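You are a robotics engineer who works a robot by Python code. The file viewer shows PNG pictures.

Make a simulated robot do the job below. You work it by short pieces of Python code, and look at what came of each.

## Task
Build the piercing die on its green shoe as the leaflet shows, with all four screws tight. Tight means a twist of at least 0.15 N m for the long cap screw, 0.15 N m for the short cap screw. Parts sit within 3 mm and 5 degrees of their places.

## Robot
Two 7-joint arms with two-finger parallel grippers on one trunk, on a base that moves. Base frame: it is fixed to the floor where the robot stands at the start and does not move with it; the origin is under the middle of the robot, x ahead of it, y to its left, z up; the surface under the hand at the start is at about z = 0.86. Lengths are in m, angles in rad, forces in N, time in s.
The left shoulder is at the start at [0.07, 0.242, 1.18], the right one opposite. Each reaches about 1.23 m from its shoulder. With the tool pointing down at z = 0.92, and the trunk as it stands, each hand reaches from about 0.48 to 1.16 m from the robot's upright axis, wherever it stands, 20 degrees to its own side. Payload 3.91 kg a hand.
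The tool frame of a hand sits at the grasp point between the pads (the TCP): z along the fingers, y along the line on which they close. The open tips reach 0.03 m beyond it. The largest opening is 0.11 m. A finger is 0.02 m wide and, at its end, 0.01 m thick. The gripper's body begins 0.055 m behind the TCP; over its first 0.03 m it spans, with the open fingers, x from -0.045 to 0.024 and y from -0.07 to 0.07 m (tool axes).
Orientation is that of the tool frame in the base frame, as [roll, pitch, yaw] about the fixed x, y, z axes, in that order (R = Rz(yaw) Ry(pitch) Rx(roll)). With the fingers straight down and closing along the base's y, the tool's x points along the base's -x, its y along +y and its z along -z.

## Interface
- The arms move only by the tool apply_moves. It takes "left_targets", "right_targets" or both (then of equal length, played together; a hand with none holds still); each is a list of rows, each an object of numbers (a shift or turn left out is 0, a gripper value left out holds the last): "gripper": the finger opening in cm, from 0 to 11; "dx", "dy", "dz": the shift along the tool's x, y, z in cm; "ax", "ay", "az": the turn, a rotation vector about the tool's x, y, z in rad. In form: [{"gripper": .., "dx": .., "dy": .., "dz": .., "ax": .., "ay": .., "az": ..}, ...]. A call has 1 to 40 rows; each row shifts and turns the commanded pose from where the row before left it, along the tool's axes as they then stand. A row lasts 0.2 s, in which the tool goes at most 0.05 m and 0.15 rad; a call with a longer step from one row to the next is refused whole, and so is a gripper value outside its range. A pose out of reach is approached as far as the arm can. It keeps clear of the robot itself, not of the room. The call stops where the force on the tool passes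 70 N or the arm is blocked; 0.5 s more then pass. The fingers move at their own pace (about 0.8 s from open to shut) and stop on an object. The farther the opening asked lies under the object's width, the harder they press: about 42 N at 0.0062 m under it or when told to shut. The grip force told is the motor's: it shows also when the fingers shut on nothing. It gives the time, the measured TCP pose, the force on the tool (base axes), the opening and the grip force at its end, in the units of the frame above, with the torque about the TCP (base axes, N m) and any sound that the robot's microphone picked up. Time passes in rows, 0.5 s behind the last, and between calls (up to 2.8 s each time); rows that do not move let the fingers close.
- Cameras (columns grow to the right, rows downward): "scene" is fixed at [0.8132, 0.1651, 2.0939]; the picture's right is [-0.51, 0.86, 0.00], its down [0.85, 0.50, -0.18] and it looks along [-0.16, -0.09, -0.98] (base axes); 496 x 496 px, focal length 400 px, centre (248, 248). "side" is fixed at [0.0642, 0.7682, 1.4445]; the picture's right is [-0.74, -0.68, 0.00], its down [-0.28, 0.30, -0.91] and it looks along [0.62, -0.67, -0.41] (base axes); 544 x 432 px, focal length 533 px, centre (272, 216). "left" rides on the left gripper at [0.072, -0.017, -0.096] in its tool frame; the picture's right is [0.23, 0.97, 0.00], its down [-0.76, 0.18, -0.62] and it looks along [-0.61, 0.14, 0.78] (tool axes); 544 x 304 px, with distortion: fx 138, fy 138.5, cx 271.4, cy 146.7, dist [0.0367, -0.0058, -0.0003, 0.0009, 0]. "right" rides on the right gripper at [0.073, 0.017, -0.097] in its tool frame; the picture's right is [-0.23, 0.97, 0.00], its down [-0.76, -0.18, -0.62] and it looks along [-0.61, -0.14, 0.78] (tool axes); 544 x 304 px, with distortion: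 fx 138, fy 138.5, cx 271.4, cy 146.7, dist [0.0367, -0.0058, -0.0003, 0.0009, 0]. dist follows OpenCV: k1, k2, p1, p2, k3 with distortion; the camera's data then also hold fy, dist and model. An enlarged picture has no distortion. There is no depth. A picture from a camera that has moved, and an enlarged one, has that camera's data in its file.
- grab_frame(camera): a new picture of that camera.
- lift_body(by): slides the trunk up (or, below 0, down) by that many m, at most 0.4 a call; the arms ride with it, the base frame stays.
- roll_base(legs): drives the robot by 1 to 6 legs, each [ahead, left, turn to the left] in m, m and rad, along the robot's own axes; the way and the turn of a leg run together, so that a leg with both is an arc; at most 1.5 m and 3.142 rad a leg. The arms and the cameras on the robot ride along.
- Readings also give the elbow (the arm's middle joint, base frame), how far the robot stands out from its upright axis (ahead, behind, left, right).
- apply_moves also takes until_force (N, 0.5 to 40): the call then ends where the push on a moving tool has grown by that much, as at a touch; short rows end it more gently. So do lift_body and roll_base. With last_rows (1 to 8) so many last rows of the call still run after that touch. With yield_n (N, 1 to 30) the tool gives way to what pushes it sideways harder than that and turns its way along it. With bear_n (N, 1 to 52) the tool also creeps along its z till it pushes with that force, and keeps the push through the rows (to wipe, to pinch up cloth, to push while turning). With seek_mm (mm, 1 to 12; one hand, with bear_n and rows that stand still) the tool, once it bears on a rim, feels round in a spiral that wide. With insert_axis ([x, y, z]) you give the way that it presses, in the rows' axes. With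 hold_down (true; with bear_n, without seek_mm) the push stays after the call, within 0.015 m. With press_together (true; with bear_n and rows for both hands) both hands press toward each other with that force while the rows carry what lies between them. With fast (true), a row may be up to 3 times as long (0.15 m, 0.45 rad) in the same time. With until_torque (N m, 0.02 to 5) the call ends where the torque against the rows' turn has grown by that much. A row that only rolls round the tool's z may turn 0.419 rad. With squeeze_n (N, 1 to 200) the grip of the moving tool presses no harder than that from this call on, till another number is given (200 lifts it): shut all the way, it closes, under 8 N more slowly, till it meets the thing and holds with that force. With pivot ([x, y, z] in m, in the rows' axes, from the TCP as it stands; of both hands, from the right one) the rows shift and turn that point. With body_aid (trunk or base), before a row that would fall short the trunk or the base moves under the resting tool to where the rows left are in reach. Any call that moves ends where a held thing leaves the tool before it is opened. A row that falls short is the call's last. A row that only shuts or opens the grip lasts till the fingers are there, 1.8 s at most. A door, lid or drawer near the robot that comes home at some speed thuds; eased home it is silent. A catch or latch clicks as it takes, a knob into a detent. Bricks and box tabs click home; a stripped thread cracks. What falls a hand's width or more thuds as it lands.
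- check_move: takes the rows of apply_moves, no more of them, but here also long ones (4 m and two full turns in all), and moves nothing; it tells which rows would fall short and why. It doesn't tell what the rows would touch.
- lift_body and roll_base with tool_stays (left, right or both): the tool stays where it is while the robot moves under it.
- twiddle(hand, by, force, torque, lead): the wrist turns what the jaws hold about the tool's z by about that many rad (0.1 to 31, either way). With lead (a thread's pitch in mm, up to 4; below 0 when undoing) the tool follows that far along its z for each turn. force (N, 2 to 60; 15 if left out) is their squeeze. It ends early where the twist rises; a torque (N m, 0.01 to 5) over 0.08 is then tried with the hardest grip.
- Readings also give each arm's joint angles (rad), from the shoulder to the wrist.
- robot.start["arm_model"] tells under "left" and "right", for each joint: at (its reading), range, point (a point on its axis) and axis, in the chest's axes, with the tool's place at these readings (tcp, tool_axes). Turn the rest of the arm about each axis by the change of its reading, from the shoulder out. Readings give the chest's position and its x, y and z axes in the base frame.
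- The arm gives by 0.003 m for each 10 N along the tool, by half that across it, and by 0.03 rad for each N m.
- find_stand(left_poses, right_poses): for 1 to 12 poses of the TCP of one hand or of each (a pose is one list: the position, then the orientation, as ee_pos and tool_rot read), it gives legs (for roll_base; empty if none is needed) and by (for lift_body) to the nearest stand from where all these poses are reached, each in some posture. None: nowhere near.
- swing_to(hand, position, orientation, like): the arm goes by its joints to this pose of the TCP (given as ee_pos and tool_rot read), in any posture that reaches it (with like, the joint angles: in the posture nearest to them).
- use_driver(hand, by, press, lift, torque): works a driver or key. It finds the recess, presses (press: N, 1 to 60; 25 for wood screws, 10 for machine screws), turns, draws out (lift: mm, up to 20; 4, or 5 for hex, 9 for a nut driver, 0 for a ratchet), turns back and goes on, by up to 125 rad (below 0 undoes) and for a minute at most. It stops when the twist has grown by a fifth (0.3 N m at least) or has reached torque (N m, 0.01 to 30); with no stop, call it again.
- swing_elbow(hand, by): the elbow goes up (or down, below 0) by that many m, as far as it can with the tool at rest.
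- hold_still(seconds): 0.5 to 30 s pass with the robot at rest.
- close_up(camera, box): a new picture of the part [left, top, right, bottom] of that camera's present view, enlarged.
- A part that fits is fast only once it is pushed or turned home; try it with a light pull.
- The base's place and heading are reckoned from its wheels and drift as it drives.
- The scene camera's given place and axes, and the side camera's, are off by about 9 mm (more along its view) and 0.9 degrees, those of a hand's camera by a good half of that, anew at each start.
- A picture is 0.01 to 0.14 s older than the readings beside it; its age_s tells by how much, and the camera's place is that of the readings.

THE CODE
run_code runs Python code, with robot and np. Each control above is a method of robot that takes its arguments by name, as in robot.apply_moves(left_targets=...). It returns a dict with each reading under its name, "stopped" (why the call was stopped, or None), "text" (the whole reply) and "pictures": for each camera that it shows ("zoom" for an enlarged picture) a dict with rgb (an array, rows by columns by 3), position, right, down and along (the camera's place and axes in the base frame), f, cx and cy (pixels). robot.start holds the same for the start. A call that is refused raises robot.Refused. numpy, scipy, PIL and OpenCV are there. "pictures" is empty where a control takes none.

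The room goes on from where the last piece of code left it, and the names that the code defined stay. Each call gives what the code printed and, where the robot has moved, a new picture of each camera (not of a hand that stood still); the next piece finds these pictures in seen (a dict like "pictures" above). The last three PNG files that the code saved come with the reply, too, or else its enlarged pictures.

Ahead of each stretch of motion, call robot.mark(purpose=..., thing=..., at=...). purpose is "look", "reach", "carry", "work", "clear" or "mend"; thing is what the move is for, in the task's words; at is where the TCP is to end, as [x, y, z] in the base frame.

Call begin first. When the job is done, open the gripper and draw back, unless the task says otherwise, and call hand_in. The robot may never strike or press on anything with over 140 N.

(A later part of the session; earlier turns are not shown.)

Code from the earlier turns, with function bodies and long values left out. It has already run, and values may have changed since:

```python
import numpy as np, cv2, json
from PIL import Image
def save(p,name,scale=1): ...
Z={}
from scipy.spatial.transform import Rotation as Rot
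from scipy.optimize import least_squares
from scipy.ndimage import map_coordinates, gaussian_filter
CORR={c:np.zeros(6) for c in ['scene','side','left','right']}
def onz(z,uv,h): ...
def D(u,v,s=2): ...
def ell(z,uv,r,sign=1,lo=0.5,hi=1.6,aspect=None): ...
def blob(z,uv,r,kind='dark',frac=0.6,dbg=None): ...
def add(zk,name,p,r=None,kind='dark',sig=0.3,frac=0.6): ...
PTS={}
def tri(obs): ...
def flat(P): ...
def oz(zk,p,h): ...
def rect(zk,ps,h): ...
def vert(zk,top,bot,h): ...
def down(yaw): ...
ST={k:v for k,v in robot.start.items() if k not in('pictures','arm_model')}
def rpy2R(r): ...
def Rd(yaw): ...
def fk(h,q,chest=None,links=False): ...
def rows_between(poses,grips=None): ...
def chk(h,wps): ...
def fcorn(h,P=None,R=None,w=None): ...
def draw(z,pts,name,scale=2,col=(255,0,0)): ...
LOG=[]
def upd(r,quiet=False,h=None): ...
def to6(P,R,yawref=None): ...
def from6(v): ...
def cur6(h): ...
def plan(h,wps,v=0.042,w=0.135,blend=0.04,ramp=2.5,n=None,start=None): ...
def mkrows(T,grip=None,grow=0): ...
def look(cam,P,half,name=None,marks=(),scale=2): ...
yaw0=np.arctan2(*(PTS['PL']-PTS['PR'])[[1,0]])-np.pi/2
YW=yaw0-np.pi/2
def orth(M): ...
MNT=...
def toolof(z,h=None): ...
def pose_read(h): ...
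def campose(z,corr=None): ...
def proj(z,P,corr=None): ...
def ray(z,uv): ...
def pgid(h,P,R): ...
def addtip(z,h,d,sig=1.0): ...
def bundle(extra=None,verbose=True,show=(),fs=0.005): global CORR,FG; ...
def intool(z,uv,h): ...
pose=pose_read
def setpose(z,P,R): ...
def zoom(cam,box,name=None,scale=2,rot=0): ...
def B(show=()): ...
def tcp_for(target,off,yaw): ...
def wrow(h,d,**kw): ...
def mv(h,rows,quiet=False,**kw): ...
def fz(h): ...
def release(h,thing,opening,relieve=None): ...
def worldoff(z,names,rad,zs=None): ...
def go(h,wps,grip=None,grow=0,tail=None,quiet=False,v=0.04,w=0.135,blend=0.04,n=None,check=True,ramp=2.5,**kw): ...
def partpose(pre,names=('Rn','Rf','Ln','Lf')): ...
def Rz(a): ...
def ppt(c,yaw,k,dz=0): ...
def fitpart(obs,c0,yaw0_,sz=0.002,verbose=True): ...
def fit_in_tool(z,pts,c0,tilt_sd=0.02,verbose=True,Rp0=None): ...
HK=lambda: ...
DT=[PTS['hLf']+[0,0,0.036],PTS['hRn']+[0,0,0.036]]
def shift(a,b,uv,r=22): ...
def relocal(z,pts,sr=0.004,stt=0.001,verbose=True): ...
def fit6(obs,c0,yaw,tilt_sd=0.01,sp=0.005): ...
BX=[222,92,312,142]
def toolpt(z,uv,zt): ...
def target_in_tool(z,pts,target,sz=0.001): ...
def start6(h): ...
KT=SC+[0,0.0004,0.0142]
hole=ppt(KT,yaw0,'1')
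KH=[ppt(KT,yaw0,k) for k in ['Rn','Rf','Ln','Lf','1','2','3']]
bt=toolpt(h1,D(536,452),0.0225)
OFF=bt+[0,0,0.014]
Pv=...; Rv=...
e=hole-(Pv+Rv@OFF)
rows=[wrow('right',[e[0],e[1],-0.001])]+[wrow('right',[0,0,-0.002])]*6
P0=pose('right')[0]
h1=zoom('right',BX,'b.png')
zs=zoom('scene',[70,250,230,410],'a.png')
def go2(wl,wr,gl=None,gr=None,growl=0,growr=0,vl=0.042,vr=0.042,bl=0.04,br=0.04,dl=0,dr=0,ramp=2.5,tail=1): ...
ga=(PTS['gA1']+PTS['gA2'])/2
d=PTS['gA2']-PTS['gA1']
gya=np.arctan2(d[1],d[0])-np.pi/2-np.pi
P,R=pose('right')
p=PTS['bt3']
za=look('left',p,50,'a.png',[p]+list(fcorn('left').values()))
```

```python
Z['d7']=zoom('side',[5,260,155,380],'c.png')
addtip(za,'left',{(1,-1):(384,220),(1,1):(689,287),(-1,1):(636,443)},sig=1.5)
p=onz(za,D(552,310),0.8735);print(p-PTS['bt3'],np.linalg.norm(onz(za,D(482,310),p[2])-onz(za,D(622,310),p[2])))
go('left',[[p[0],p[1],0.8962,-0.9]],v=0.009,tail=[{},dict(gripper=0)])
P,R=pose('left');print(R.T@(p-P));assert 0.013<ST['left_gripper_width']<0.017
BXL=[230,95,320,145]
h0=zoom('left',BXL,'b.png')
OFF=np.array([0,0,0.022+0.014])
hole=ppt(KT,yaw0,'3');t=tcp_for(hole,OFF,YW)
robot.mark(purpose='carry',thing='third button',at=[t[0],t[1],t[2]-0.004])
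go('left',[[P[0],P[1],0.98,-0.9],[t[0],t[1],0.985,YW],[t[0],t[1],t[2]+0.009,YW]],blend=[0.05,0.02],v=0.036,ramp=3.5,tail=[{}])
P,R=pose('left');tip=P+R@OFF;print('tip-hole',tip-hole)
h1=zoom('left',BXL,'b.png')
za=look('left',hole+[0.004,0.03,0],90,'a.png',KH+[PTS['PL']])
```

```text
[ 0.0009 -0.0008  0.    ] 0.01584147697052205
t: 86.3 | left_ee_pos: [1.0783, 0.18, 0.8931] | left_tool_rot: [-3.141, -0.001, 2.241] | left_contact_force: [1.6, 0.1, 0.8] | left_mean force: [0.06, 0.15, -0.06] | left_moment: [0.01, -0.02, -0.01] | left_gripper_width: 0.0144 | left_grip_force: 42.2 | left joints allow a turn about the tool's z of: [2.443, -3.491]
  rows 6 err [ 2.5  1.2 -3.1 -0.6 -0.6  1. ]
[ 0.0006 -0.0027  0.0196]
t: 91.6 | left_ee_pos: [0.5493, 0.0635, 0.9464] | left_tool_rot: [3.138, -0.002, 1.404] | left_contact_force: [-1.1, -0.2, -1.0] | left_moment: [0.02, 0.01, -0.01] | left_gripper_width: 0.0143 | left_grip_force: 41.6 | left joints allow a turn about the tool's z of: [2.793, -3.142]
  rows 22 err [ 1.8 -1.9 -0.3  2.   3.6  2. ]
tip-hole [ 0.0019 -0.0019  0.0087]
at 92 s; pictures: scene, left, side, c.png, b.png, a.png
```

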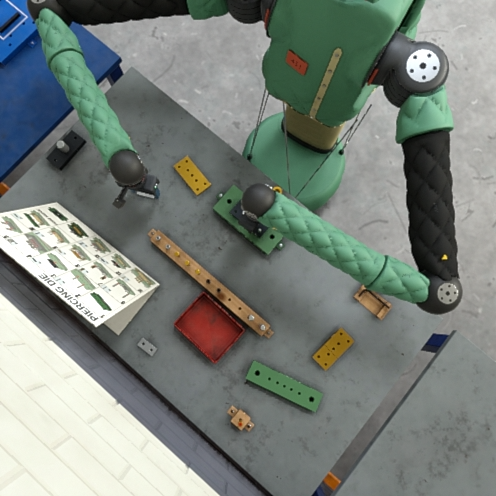

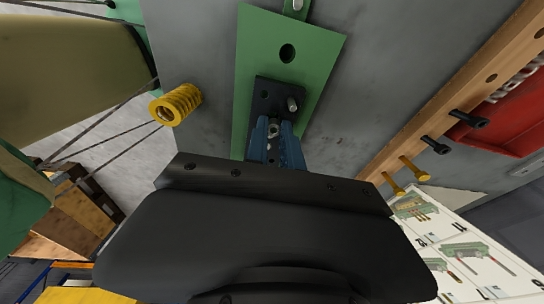

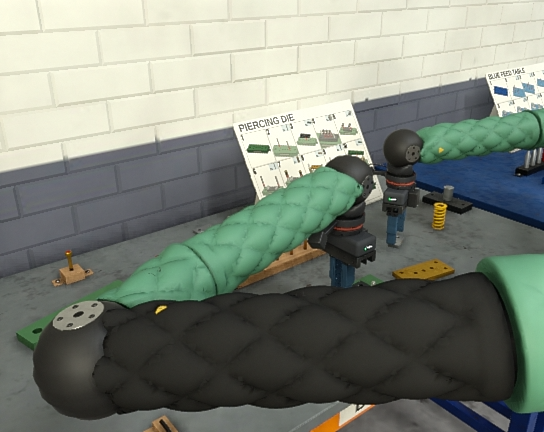

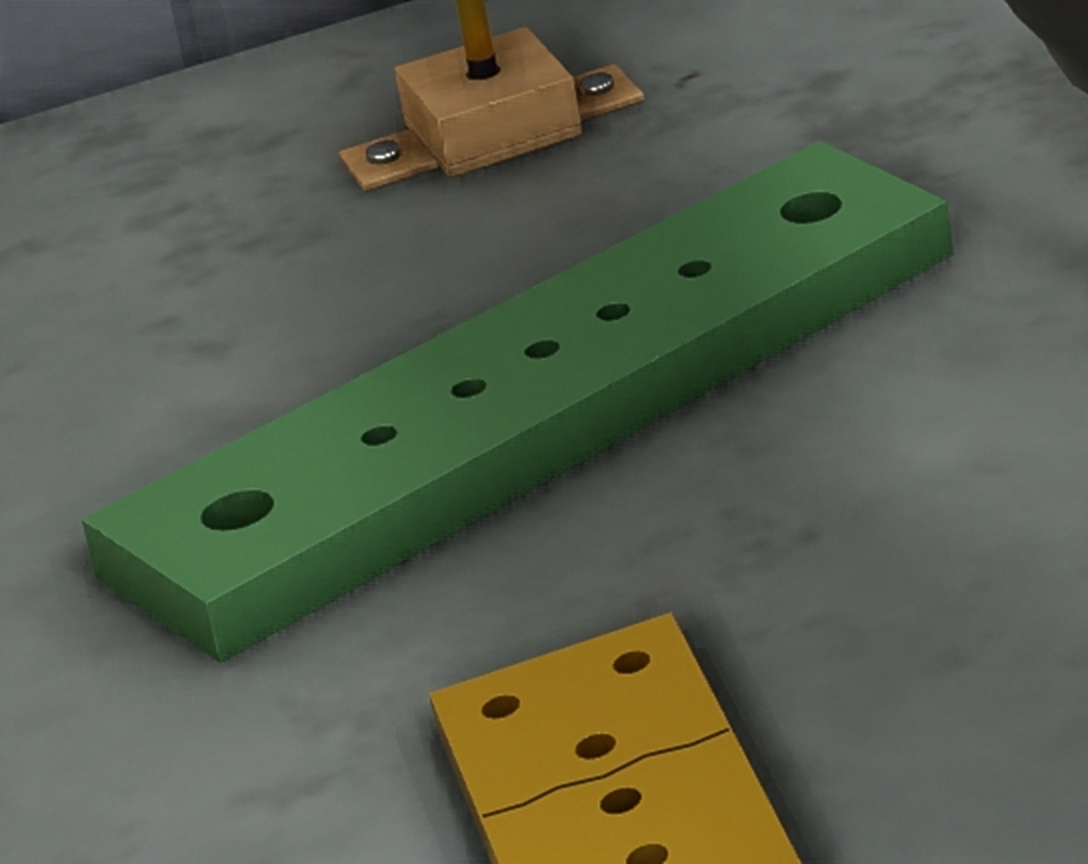

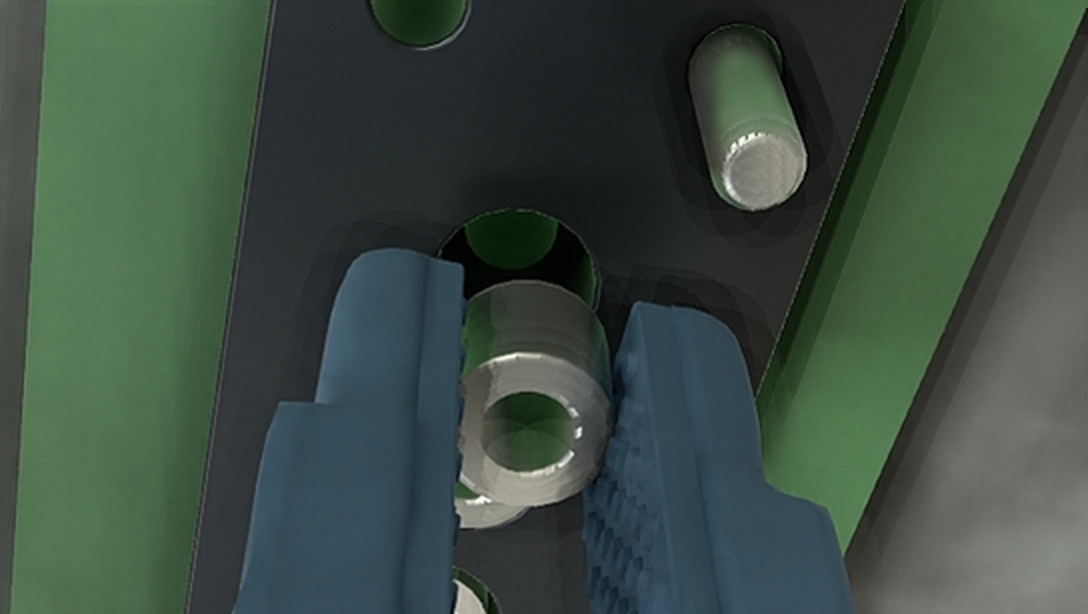

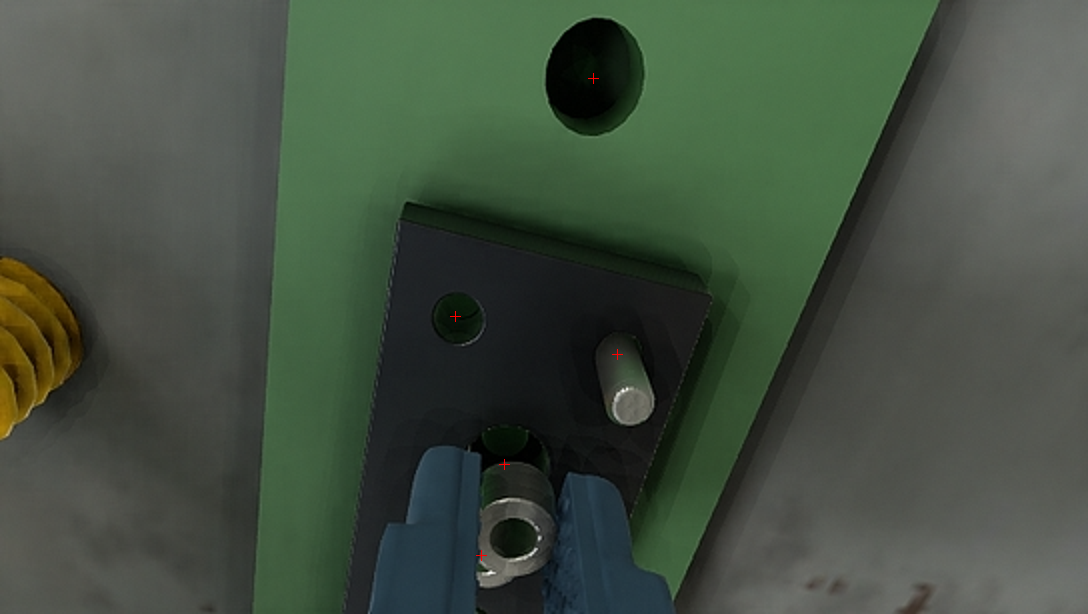

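```python
def edgefit(z,c0,r0,frame='tool',arcs=None,sign=0,win=5,show=None,fixr=None):
    """fit a level circle (centre c0, radius r0) to the picture's edges; returns centre (at c0's height) and radius"""
    P,R=toolof(z) if frame=='tool' else (np.zeros(3),np.eye(3))
    g=[gaussian_filter(z['rgb'][...,k].astype(float),0.6) for k in range(3)]
    c=np.array(c0,float);r=r0
    ang=np.concatenate([np.radians(np.arange(a,b,5)) for a,b in (arcs or [(0,360)])])
    for it in range(3):
        pts=[];uvs=[]
        for a in ang:
            d=np.array([np.cos(a),np.sin(a),0]);u0=proj(z,P+R@(c+r*d));u1=proj(z,P+R@(c+(r+0.001)*d));n=(u1-u0);ppm=np.linalg.norm(n);n/=ppm
            w=win if it==0 else max(2,win/2);s=np.linspace(-w,w,int(8*w)+1);q=u0+s[:,None]*n
            v=np.array([map_coordinates(x,[q[:,1]-.5,q[:,0]-.5],order=1,mode='nearest') for x in g]);gr=np.gradient(v,axis=1)
            gr=np.abs(gr).sum(0) if sign==0 else sign*gr.sum(0)
            gr=gaussian_filter(gr,1.5);i=gr.argmax();pts.append((c+(r+s[i]/ppm*0.001)*d)[:2]);uvs.append(q[i])
        pts=np.array(pts)
        f=lambda x:(np.linalg.norm(pts-x[:2],axis=1)-(fixr or x[2]))/0.0001
        s_=least_squares(f,[c[0],c[1],r],loss='cauchy',x_scale=0.001);c[:2]=s_.x[:2];r=fixr or s_.x[2]
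    if show is not None: show+=uvs
    return c,r,float(np.median(np.abs(s_.fun))*0.1)
def showuv(z,uvs,name,scale=2):
    im=np.array(Image.fromarray(z['rgb']).resize((z['rgb'].shape[1]*scale,z['rgb'].shape[0]*scale),Image.BICUBIC))
    for u in uvs: cv2.circle(im,(int(u[0]*scale),int(u[1]*scale)),1,(255,0,0),-1)
    Image.fromarray(im).save(name)
def camtool(h): 
    c=CORR[h];return MNT[h][0]+MNT[h][1]@c[3:6]
def byradius(h,c,r,rtrue): o=camtool(h);return o+(c-o)*rtrue/r
sh=[]
c,r,res=edgefit(h1,toolpt(h1,D(527,429),0.021),0.0079,arcs=[(-30,25),(130,200)],show=sh);print(c,r,res,byradius('left',c,r,0.00792))
bt=c
tt,Pv,Rv=target_in_tool(za,[(PTS['PL'],(595,76)),(ppt(KT,yaw0,'Ln'),(459,319))],hole);print(tt)
c2,r2,res=edgefit(h1,tt,0.0085,arcs=[(-50,80)],show=sh);print(c2,r2,res)
showuv(h1,sh,'a.png')
```

```text
[-0.0006 -0.0003  0.021 ] 0.008100979582379462 0.047053365677495254 [ 0.0011 -0.0008  0.0181]
relocal left [-0.48 -2.25  4.23 -0.41 -0.63  1.03] res [0.6 0.7]
[ 0.0019 -0.0017  0.0436]
[ 0.0024 -0.0019  0.0436] 0.007632231519135487 0.05579670766004503
at 92 s; pictures: a.png
```

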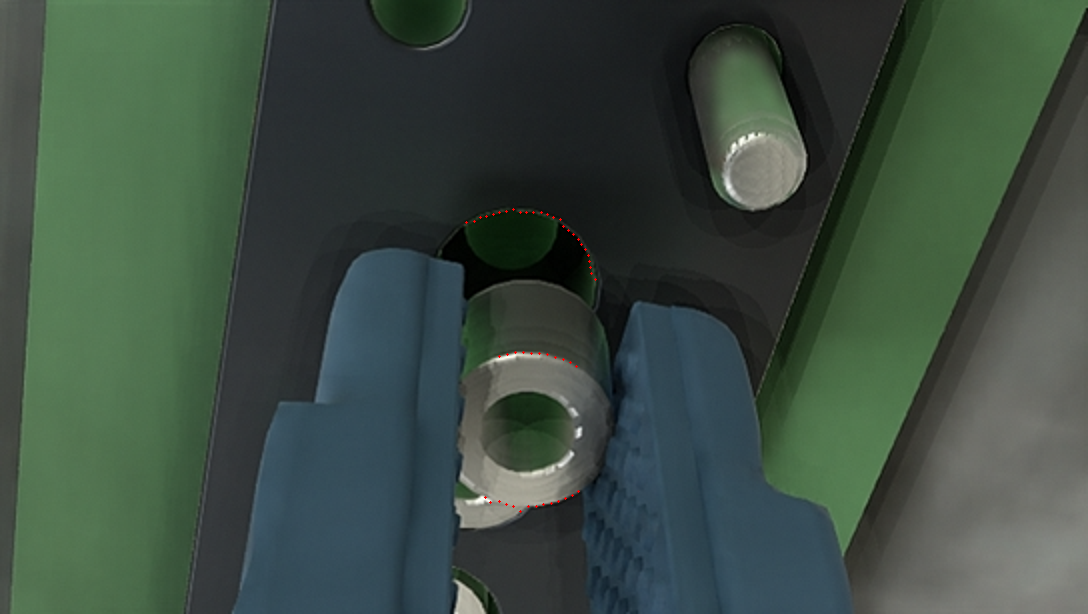

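```python
rows=[dict(dx=0.16,dy=-0.14,dz=0.3),dict(dz=0.3)]+[dict(dz=0.2)]*6
P0=pose('left')[0]
r=mv('left',rows,until_force=5)
P,R=pose('left');print('went',P-P0)
h1=zoom('left',BXL,'b.png')
za=look('left',hole+[0.004,0.03,0],90,'a.png',KH+[PTS['PL']])
```

```text
t: 93.7 | left_ee_pos: [0.5485, 0.0651, 0.9348] | left_tool_rot: [3.138, -0.002, 1.404] | left_contact_force: [0.6, -0.1, 1.2] | left_moment: [-0.03, -0.03, -0.03] | left_gripper_width: 0.0143 | left_grip_force: 42.0 | left joints allow a turn about the tool's z of: [2.793, -3.142] | stopped in row 8 (left hand): the force on the tool changed by as much as was asked; the commanded pose now lies on the row's line, as far along as the tool got
went [-0.0008  0.0016 -0.0116]
at 94 s; pictures: scene, left, side, b.png, a.png
```

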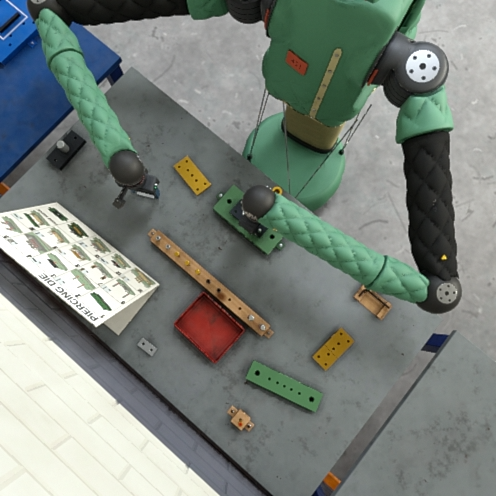

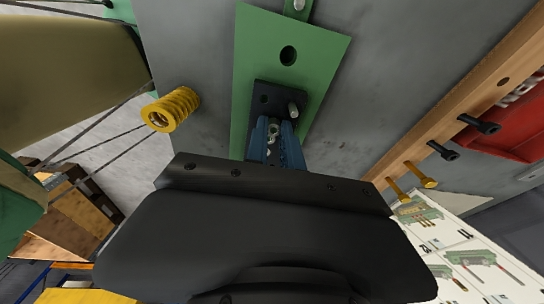

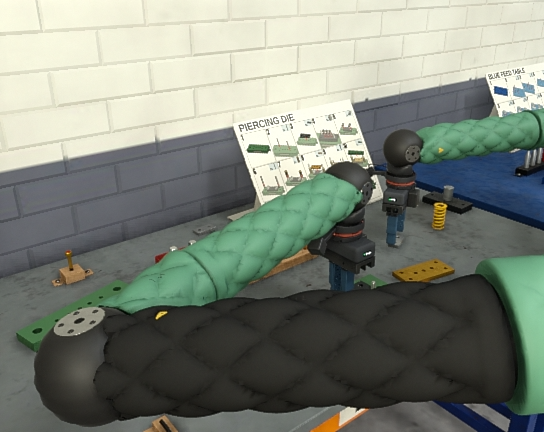

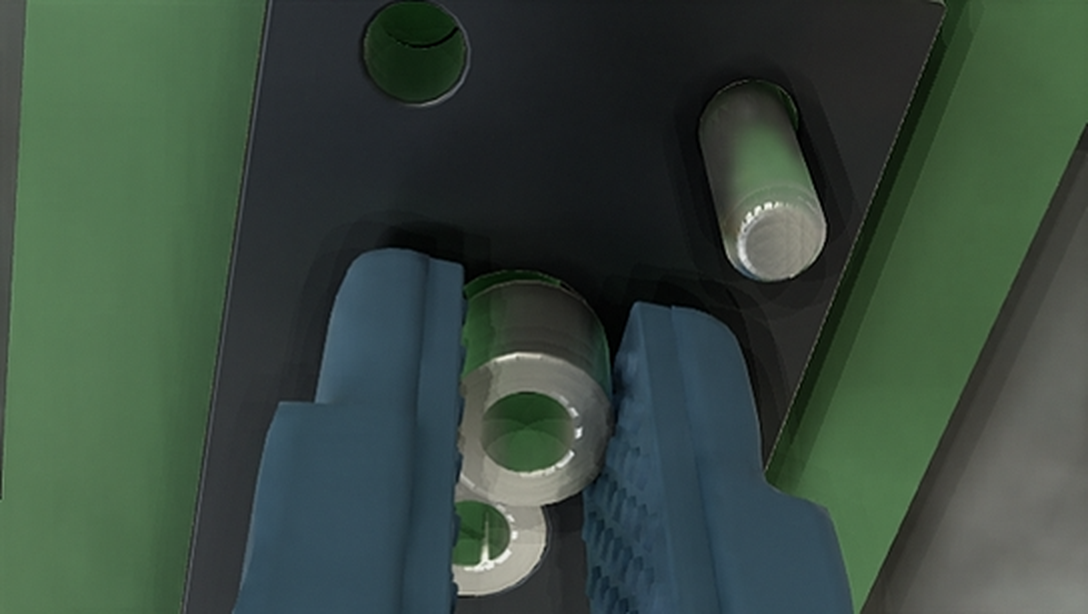

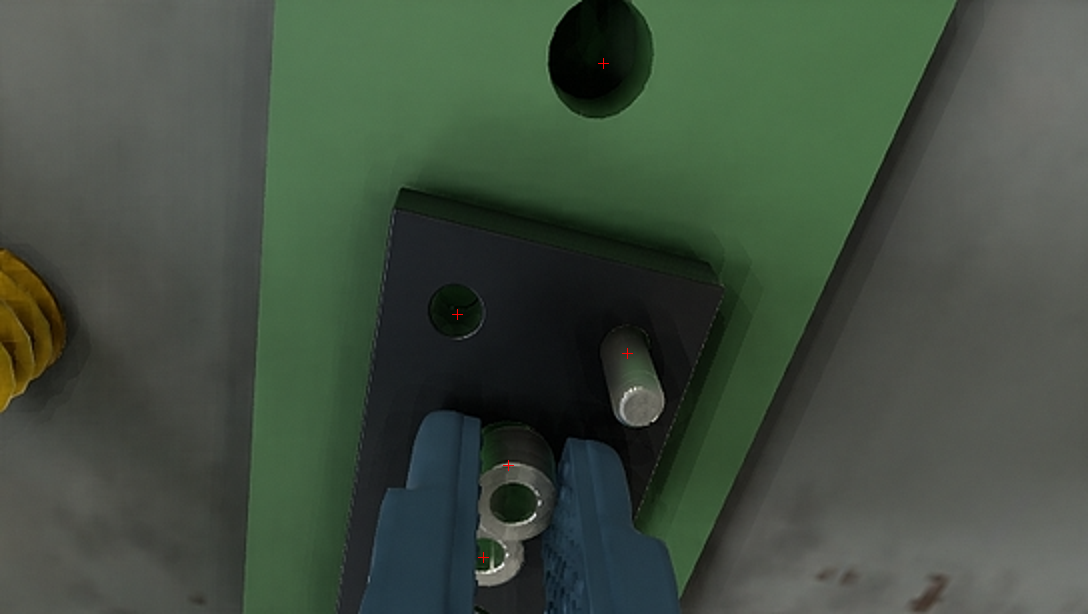

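```python
rows=[dict(dx=0.04,dy=-0.07,dz=0.0),dict(dx=0.03,dy=-0.05,dz=0.05)]+[dict(dz=0.15)]*5
P0=pose('left')[0]
r=mv('left',rows,until_force=6)
P,R=pose('left');print('went',P-P0)
h1=zoom('left',BXL,'b.png')
```

```text
t: 95.5 | left_ee_pos: [0.5477, 0.0653, 0.9324] | left_tool_rot: [3.14, -0.002, 1.404] | left_contact_force: [-0.1, 0.1, 1.2] | left_moment: [-0.04, 0.01, 0.0] | left_gripper_width: 0.0143 | left_grip_force: 42.2 | left joints allow a turn about the tool's z of: [2.793, -3.142] | stopped in row 7 (left hand): the force on the tool changed by as much as was asked; the commanded pose now lies on the row's line, as far along as the tool got
went [-0.0008  0.0002 -0.0024]
at 96 s; pictures: scene, left, side, b.png
```

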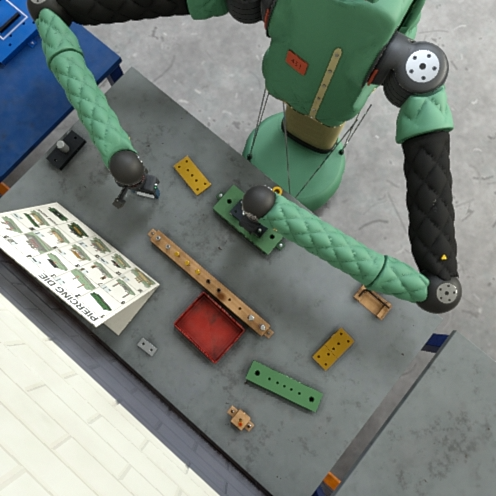

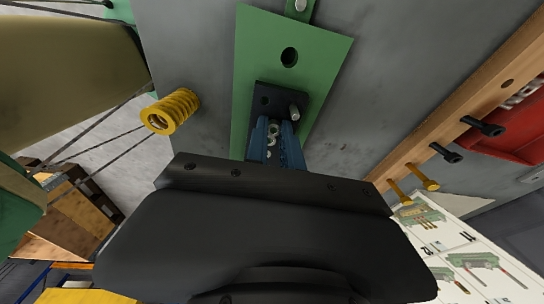

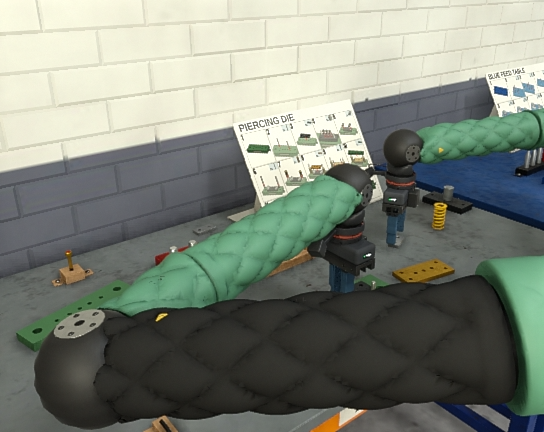

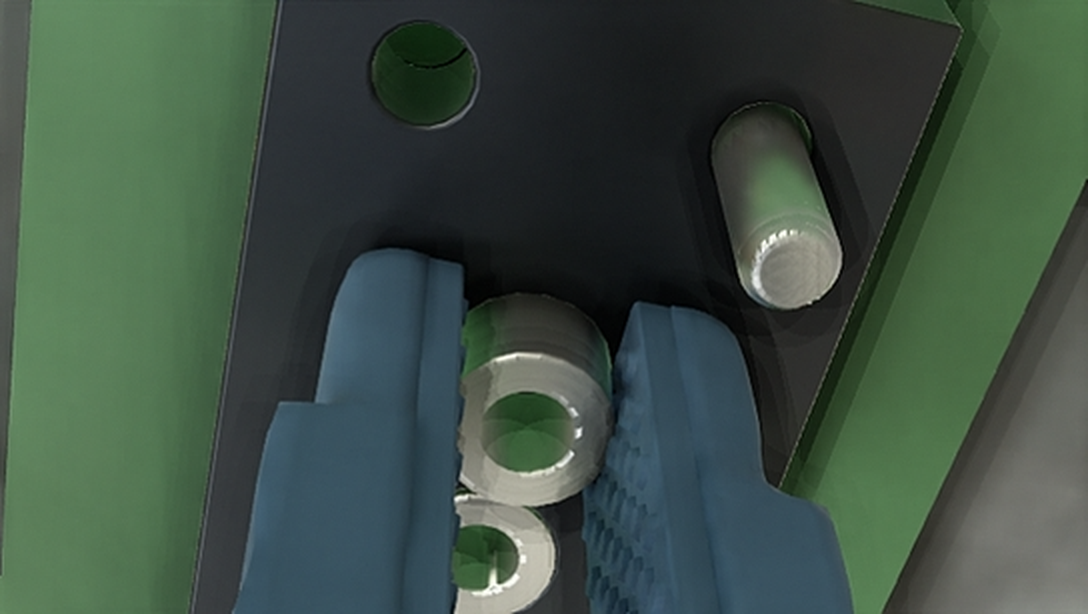

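```python
robot.mark(purpose='clear',thing='third button',at=[0.548,0.065,0.933])
r=mv('left',[dict(dz=-0.06),dict(gripper=3.0)])
h1=zoom('left',BXL,'b.png')
zb=look('right',ga,80,'a.png',[PTS['gA1'],PTS['gA2']])
obs=[]
for k,nm in [('a','gA1'),('b','gA2')]:
    c,ax,an=blob(zb,proj(zb,PTS[nm]),15,frac=0.7);obs.append((zb,k,c));print(c*2,ax)
gc,gy=fitpart(obs,ga,gya+np.pi,sz=0.001)
P,R=pose('right');print(R.T@(gc-P),cur6('right'),gy-np.pi)
```

```text
t: 96.2 | left_ee_pos: [0.5461, 0.0673, 0.9331] | left_tool_rot: [3.14, -0.002, 1.404] | left_contact_force: [0.7, -0.5, 1.0] | left_moment: [-0.03, 0.01, 0.0] | left_gripper_width: 0.0304 | left_grip_force: 0.0 | left joints allow a turn about the tool's z of: [2.793, -3.142]
[642.3179 281.4212] [28.1616 30.7413]
[449.6776 321.3303] [26.5458 30.2446]
fit [ 0.6333 -0.2856  0.867   0.2797] d mm [ 0.03 -0.93 -0.44] dyaw 0.0028 res [0.1 0.1]
[-0.0031  0.0022  0.0391] [ 0.6357 -0.2824  0.9061 -2.8636  0.0046 -0.001 ] -2.8619292766449336
at 96 s; pictures: scene, left, side, b.png, a.png
```

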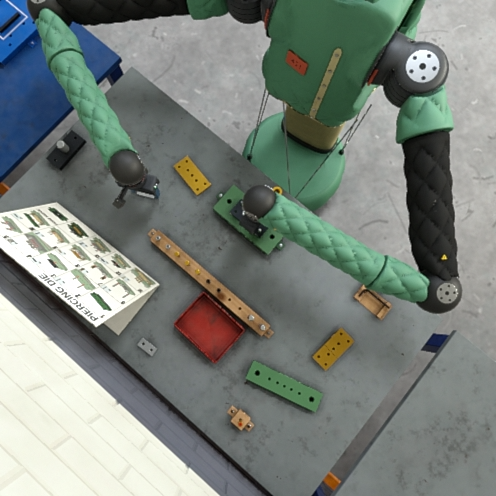

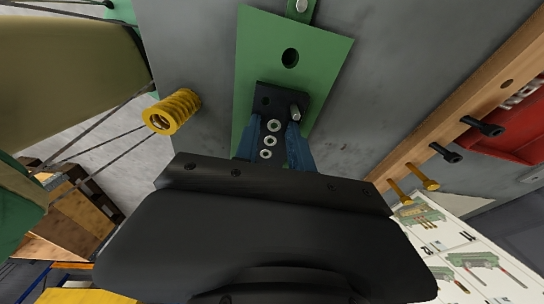

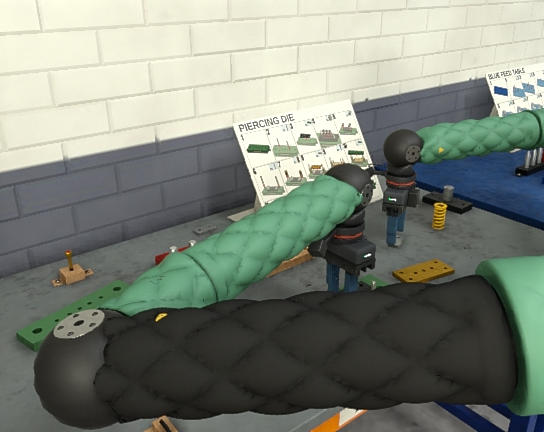

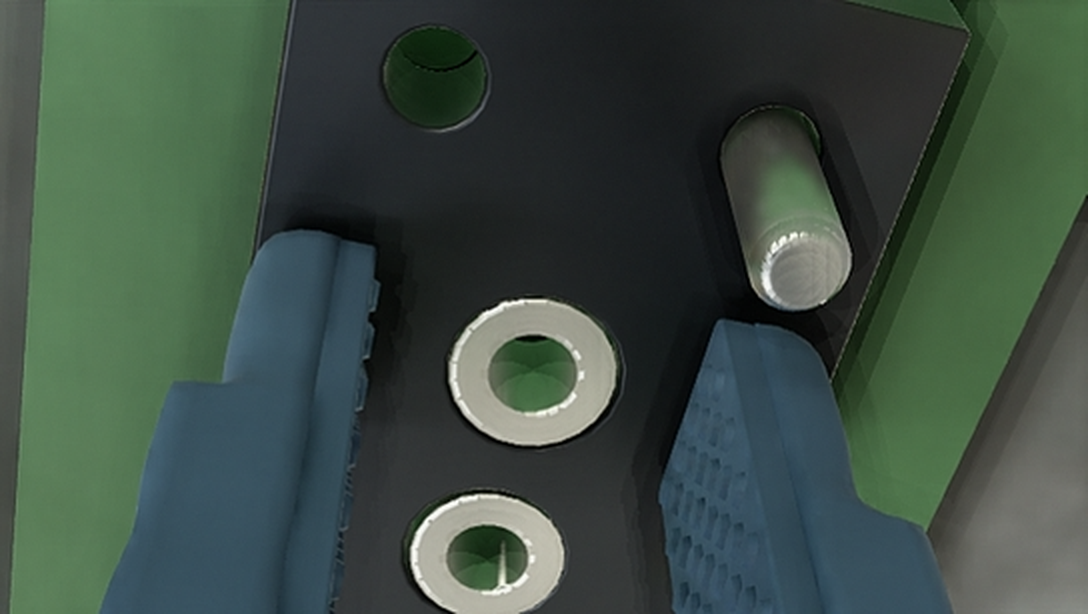

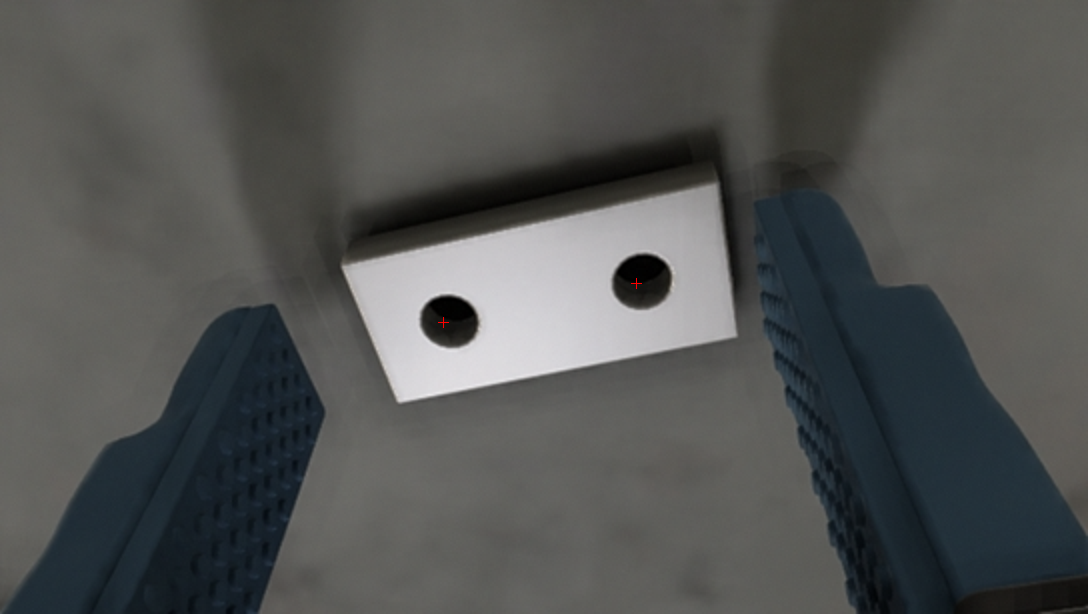

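```python
def touch_grip(h,e,daz,depth,**kw):
    """e: offset in tool xy (m); depth: expected way down to the table (m)"""
    s=start6(h);rows=[dict(dx=float(e[0]*100),dy=float(e[1]*100),dz=0.4,az=float(daz),ax=float(s[4]),ay=float(-s[5]))]
    rest=depth-0.004-0.003;n=max(1,int(np.ceil(rest/0.005)));rows+=[dict(dz=float(rest/n*100))]*n+[dict(dz=0.15)]*5+[dict(dz=-0.05),dict(gripper=0)]
    return mv(h,rows,until_force=3,last_rows=2,**kw)
print(rows_between([from6(np.array([0,0,0,-1,0.004,0.002])),from6(np.array([0,0,0,-1,0,0]))]))
robot.mark(purpose='reach',thing='first spacer',at=[gc[0],gc[1],0.8905])
e=R.T@(gc-P)
touch_grip('right',e,-(gy-np.pi-cur6('right')[3]),e[2]+0.008-0.0305)
BXS=[190,75,340,160]
h0=zoom('right',BXS,'a.png')
```

```text
[{'dx': 0.0, 'dy': 0.0, 'dz': 0.0, 'ax': 0.003999998666665866, 'ay': -0.001999997333332267, 'az': -4.0000000000856755e-06}]
t: 99.2 | right_ee_pos: [0.634, -0.2855, 0.8895] | right_tool_rot: [3.139, 0.001, 0.278] | right_contact_force: [1.1, -0.7, 2.5] | right_moment: [-0.04, -0.03, -0.02] | right_gripper_width: 0.0556 | right_grip_force: 41.6 | right joints allow a turn about the tool's z of: [2.269, -3.665] | a touch in row 6; it went on from row 9
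at 99 s; pictures: scene, right, side, a.png
```

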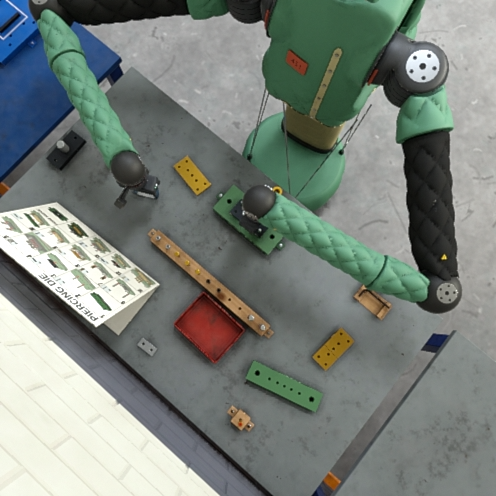

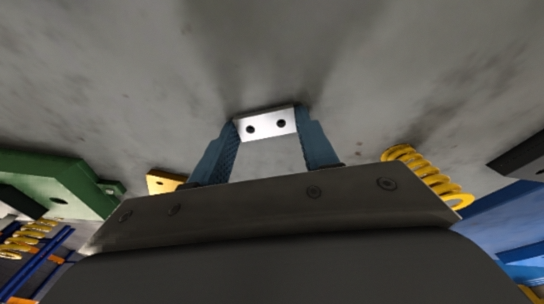

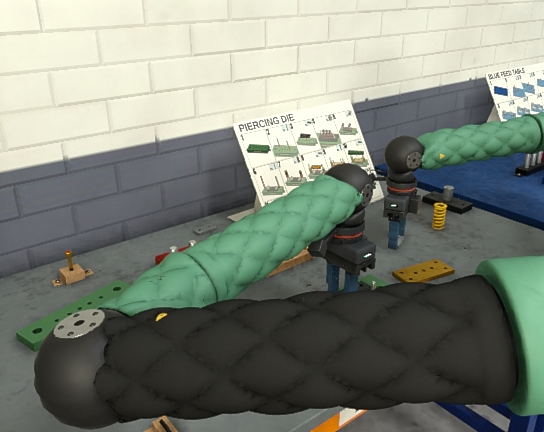

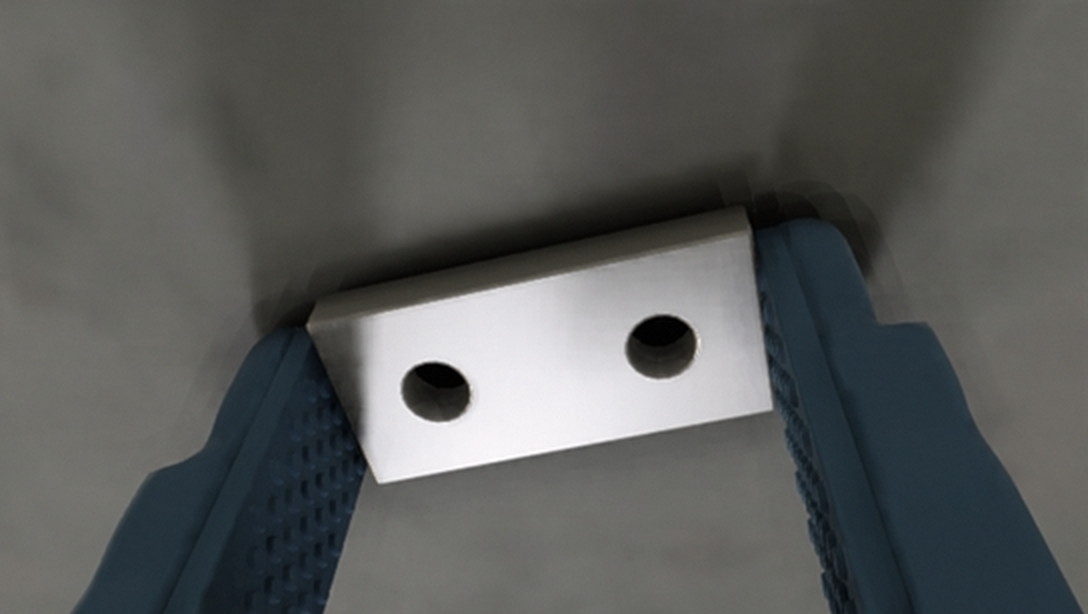

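```python
zd=zoom('side',[215,105,305,177]);print('leaflet corner',tri([(zs,D(163,477)),(zd,np.array([(234-215)*6.04,(122-105)*6.0]))]))
SPP=lambda a,b,c1,c2,c3,c4:{'a':a,'b':b,(-0.0135,-0.0278):c1,(-0.0135,0.0278):c2,(0.0135,0.0278):c3,(0.0135,-0.0278):c4}
ct,Rt=fit_in_tool(h0,SPP((436,391),(661,346),(307,324),(752,225),(773,409),(379,484)),[0,0,0.023],Rp0=Rd(0).T)
gb=(PTS['gB1']+PTS['gB2'])/2;d=PTS['gB2']-PTS['gB1'];gyb=np.arctan2(d[1],d[0])-np.pi/2;print(gb,gyb)
tgt=ppt(KT,yaw0,'SR',0.008);t=tcp_for(tgt,ct,YW);print(t)
PL_,_=pose('left');P,R=pose('right')
robot.mark(purpose='carry',thing='first spacer',at=[float(x) for x in t])
go2([[PL_[0],PL_[1],1.0,YW],[0.99,0.02,0.985,gyb],[gb[0],gb[1],0.94,gyb],[gb[0],gb[1],0.909,gyb]],
    [[P[0],P[1],0.93,gya],[0.555,-0.07,0.975,YW],[t[0],t[1],0.975,YW],[t[0],t[1],t[2]+0.028,YW]],gl=6.6,growl=4,bl=[0.035,0.04,0.015],br=[0.025,0.03,0.008],vr=0.021,vl=0.04,ramp=3.5,dr=2)
h1=zoom('right',BXS);print(shift(h0,h1,(218,195),22),shift(h0,h1,(330,173),22))
P,R=pose('right');HS=[P+R@(ct+Rt@np.array([0,y,0])) for y in(-0.015,0.015)]
za=look('right',tgt+[0.004,0.035,0.01],120,'a.png',KH+DT+HS)
zc=look('side',tgt+[0,0,0.02],45,'c.png',KH+DT+HS)
zb=look('left',gb,80,'b.png',[PTS['gB1'],PTS['gB2']])
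```

```text
leaflet corner [ 1.0058 -0.1121  1.1279]
in tool [-0.21 -0.08 24.85 28.39 44.89 11.27] res [0.8 0.8 1.2 0.7 0.3 0.7]
[ 1.0322 -0.0235  0.8675] -0.09967742289793025
[ 0.5359 -0.0034  0.9345]
t: 102.2 | left_ee_pos: [0.857, 0.0348, 0.9913] | left_tool_rot: [-3.135, 0.001, 2.561] | left_contact_force: [0.3, 0.1, -0.1] | left_moment: [-0.03, 0.03, -0.01] | left_gripper_width: 0.0665 | left_grip_force: 0.1 | right_ee_pos: [0.5859, -0.1579, 0.9598] | right_tool_rot: [3.138, -0.001, 0.954] | right_contact_force: [-0.8, -0.1, 0.6] | right_moment: [-0.01, 0.01, -0.01] | right_gripper_width: 0.0 | right_grip_force: 32.5 | left joints allow a turn about the tool's z of: [3.316, -2.618] | right joints allow a turn about the tool's z of: [2.618, -3.316] | stopped in row 13 (right hand): the held thing left the tool; the commanded pose is now the measured one
  rows 22 errL [-175.2   58.3   82.3 -480.9   -6.6   -1. ] errR [  50.  -154.5   -2.7 -448.     3.6    1. ]
[14.   14.    0.15] [ 5.5  -5.9   0.26]
at 102 s; pictures: scene, right, left, side, a.png, c.png, b.png
```

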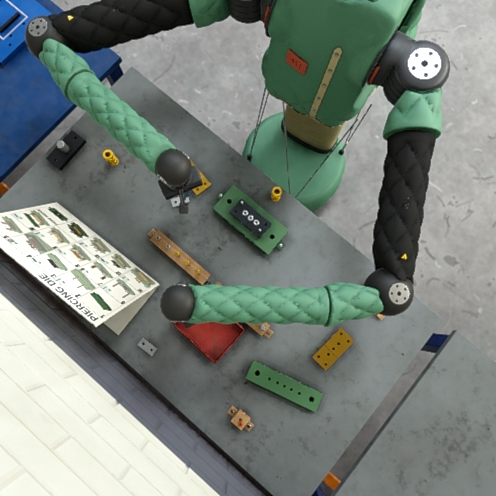

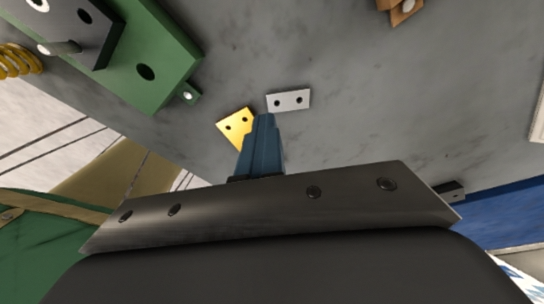

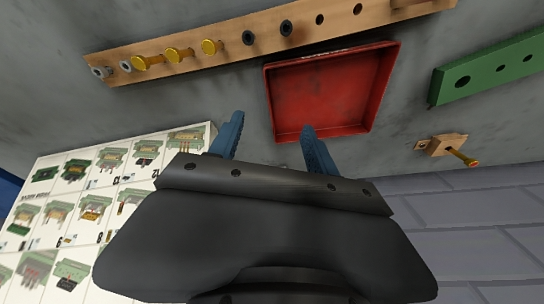

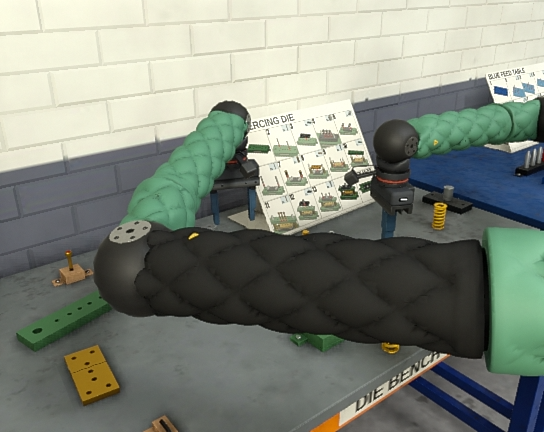

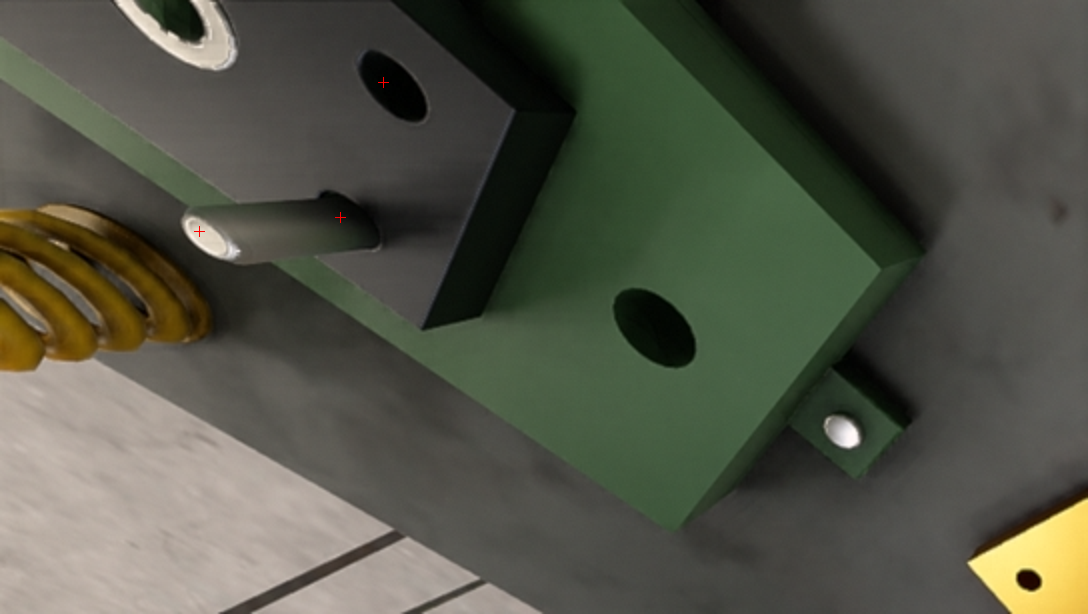

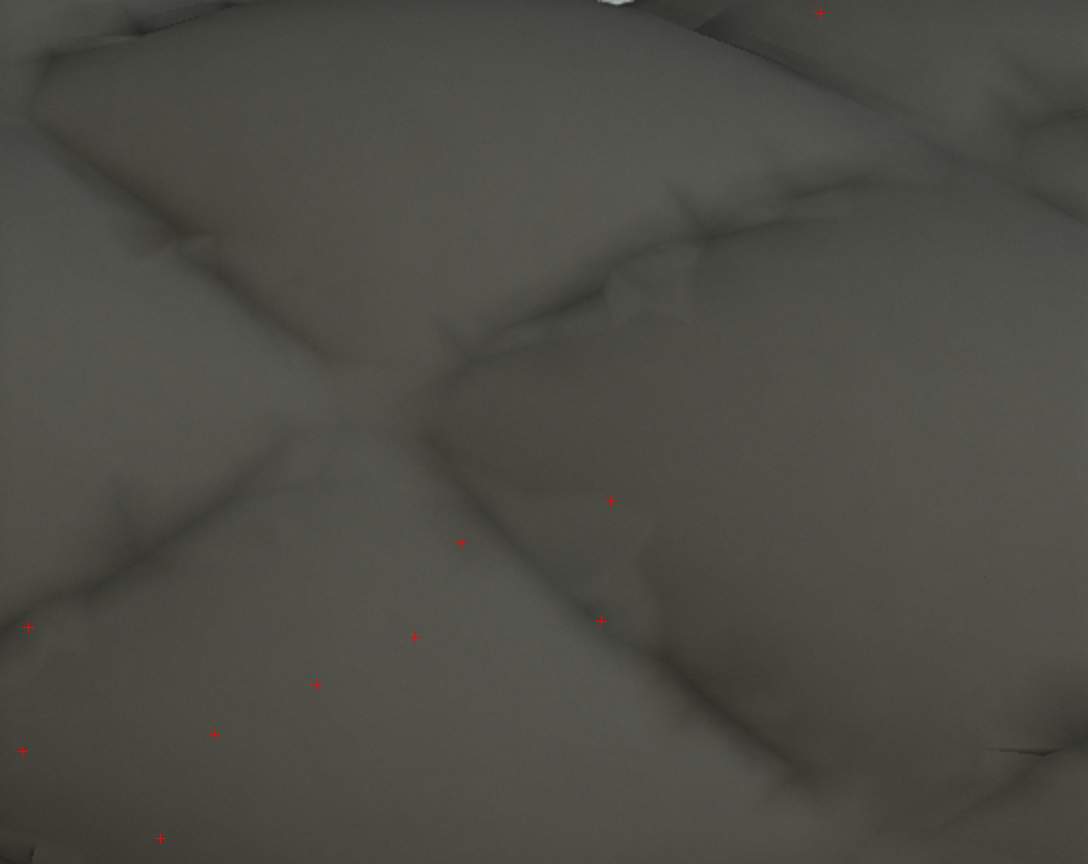

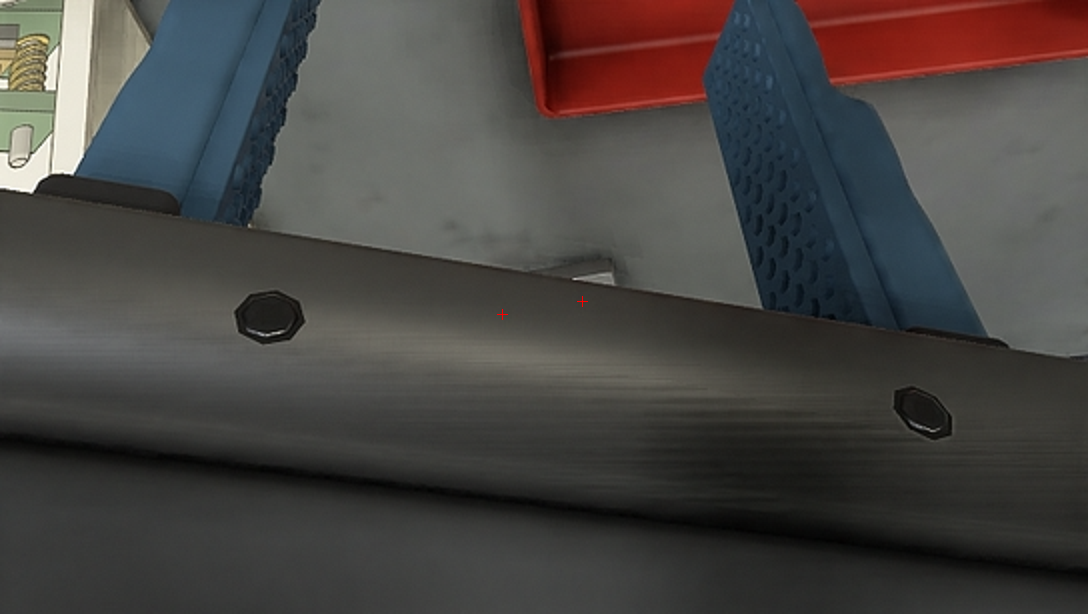

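```python
zsp=look('right',[0.59,-0.165,0.867],75,'a.png')
for k in ['x']:
    P,R=toolof(h0)
    def fitfree(z,pts,c0):
        P,R=toolof(z);U=np.array([D(*p) for p in pts])
        def f(x):
            a,b=x[6],x[7];L=np.array([[0,-.015,0],[0,.015,0],[a,-b,0],[a,b,0],[-a,b,0],[-a,-b,0]])
            Q=x[:3]+L@Rot.from_rotvec(x[3:6]).as_matrix().T
            return np.r_[((proj(z,P+Q@R.T)-U)/0.4).ravel(),x[3:6]/0.1]
        s=least_squares(f,np.r_[c0,0,0,0,0.0135,0.028],x_scale=0.001);sd=np.sqrt(np.diag(np.linalg.inv(s.jac.T@s.jac)))
        print(np.round(s.x*1000,2),'sd',np.round(sd*1000,2),'res',np.round(np.abs(s.fun[:-3]).max()*.4,1));return s.x
    fitfree(h0,[(436,391),(661,346),(307,324),(752,225),(773,409),(379,484)],[0,0,0.023])
print(LOG[-1]['text'])
zf=zoom('right',[235,100,300,137],'b.png')
```

```text
[-0.2  -0.13 24.92 22.49 11.88  7.08 13.15 27.91] sd [ 0.33  0.11  0.58  7.6  15.07  4.04  0.14  0.15] res 1.0
t: 102.2
left_ee_pos: [0.857, 0.0348, 0.9913]
left_tool_rot: [-3.135, 0.001, 2.561]
left_contact_force: [0.3, 0.1, -0.1]
left_moment: [-0.03, 0.03, -0.01]
left_gripper_width: 0.0665
left_grip_force: 0.1
left_joint angles: [1.442, 0.457, -1.372, 1.527, 1.445, -1.696, 0.469]
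left_elbow: [0.5667, 0.4469, 1.1274]
right_ee_pos: [0.5859, -0.1579, 0.9598]
right_tool_rot: [3.138, -0.001, 0.954]
right_contact_force: [-0.8, -0.1, 0.6]
right_moment: [-0.01, 0.01, -0.01]
right_gripper_width: 0.0
right_grip_force: 32.5
right_joint angles: [1.415, 0.883, -1.461, 2.258, -1.667, 1.625, 0.414]
right_elbow: [0.4372, -0.6364, 1.1291]
left joints allow a turn about the tool's z of: [3.316, -2.618]
right joints allow a turn about the tool's z of: [2.618, -3.316]
trunk travel left (down, up): [-0.629, 0.311]
robot x, y, heading: [-0.0015, 0.0006, -0.005]
stands out: [0.915, 0.27, 0.536, 0.721]
chest position: [0.0113, -0.0016, 1.1842]
chest axes: [[1.0, -0.0001, -0.0091], [0.0001, 1.0, 0.0014], [0.0091, -0.0014, 1.0]]
stopped in row 13 (right hand): the held thing left the tool; the commanded pose is now the measured one
at 102 s; pictures: a.png, b.png
```

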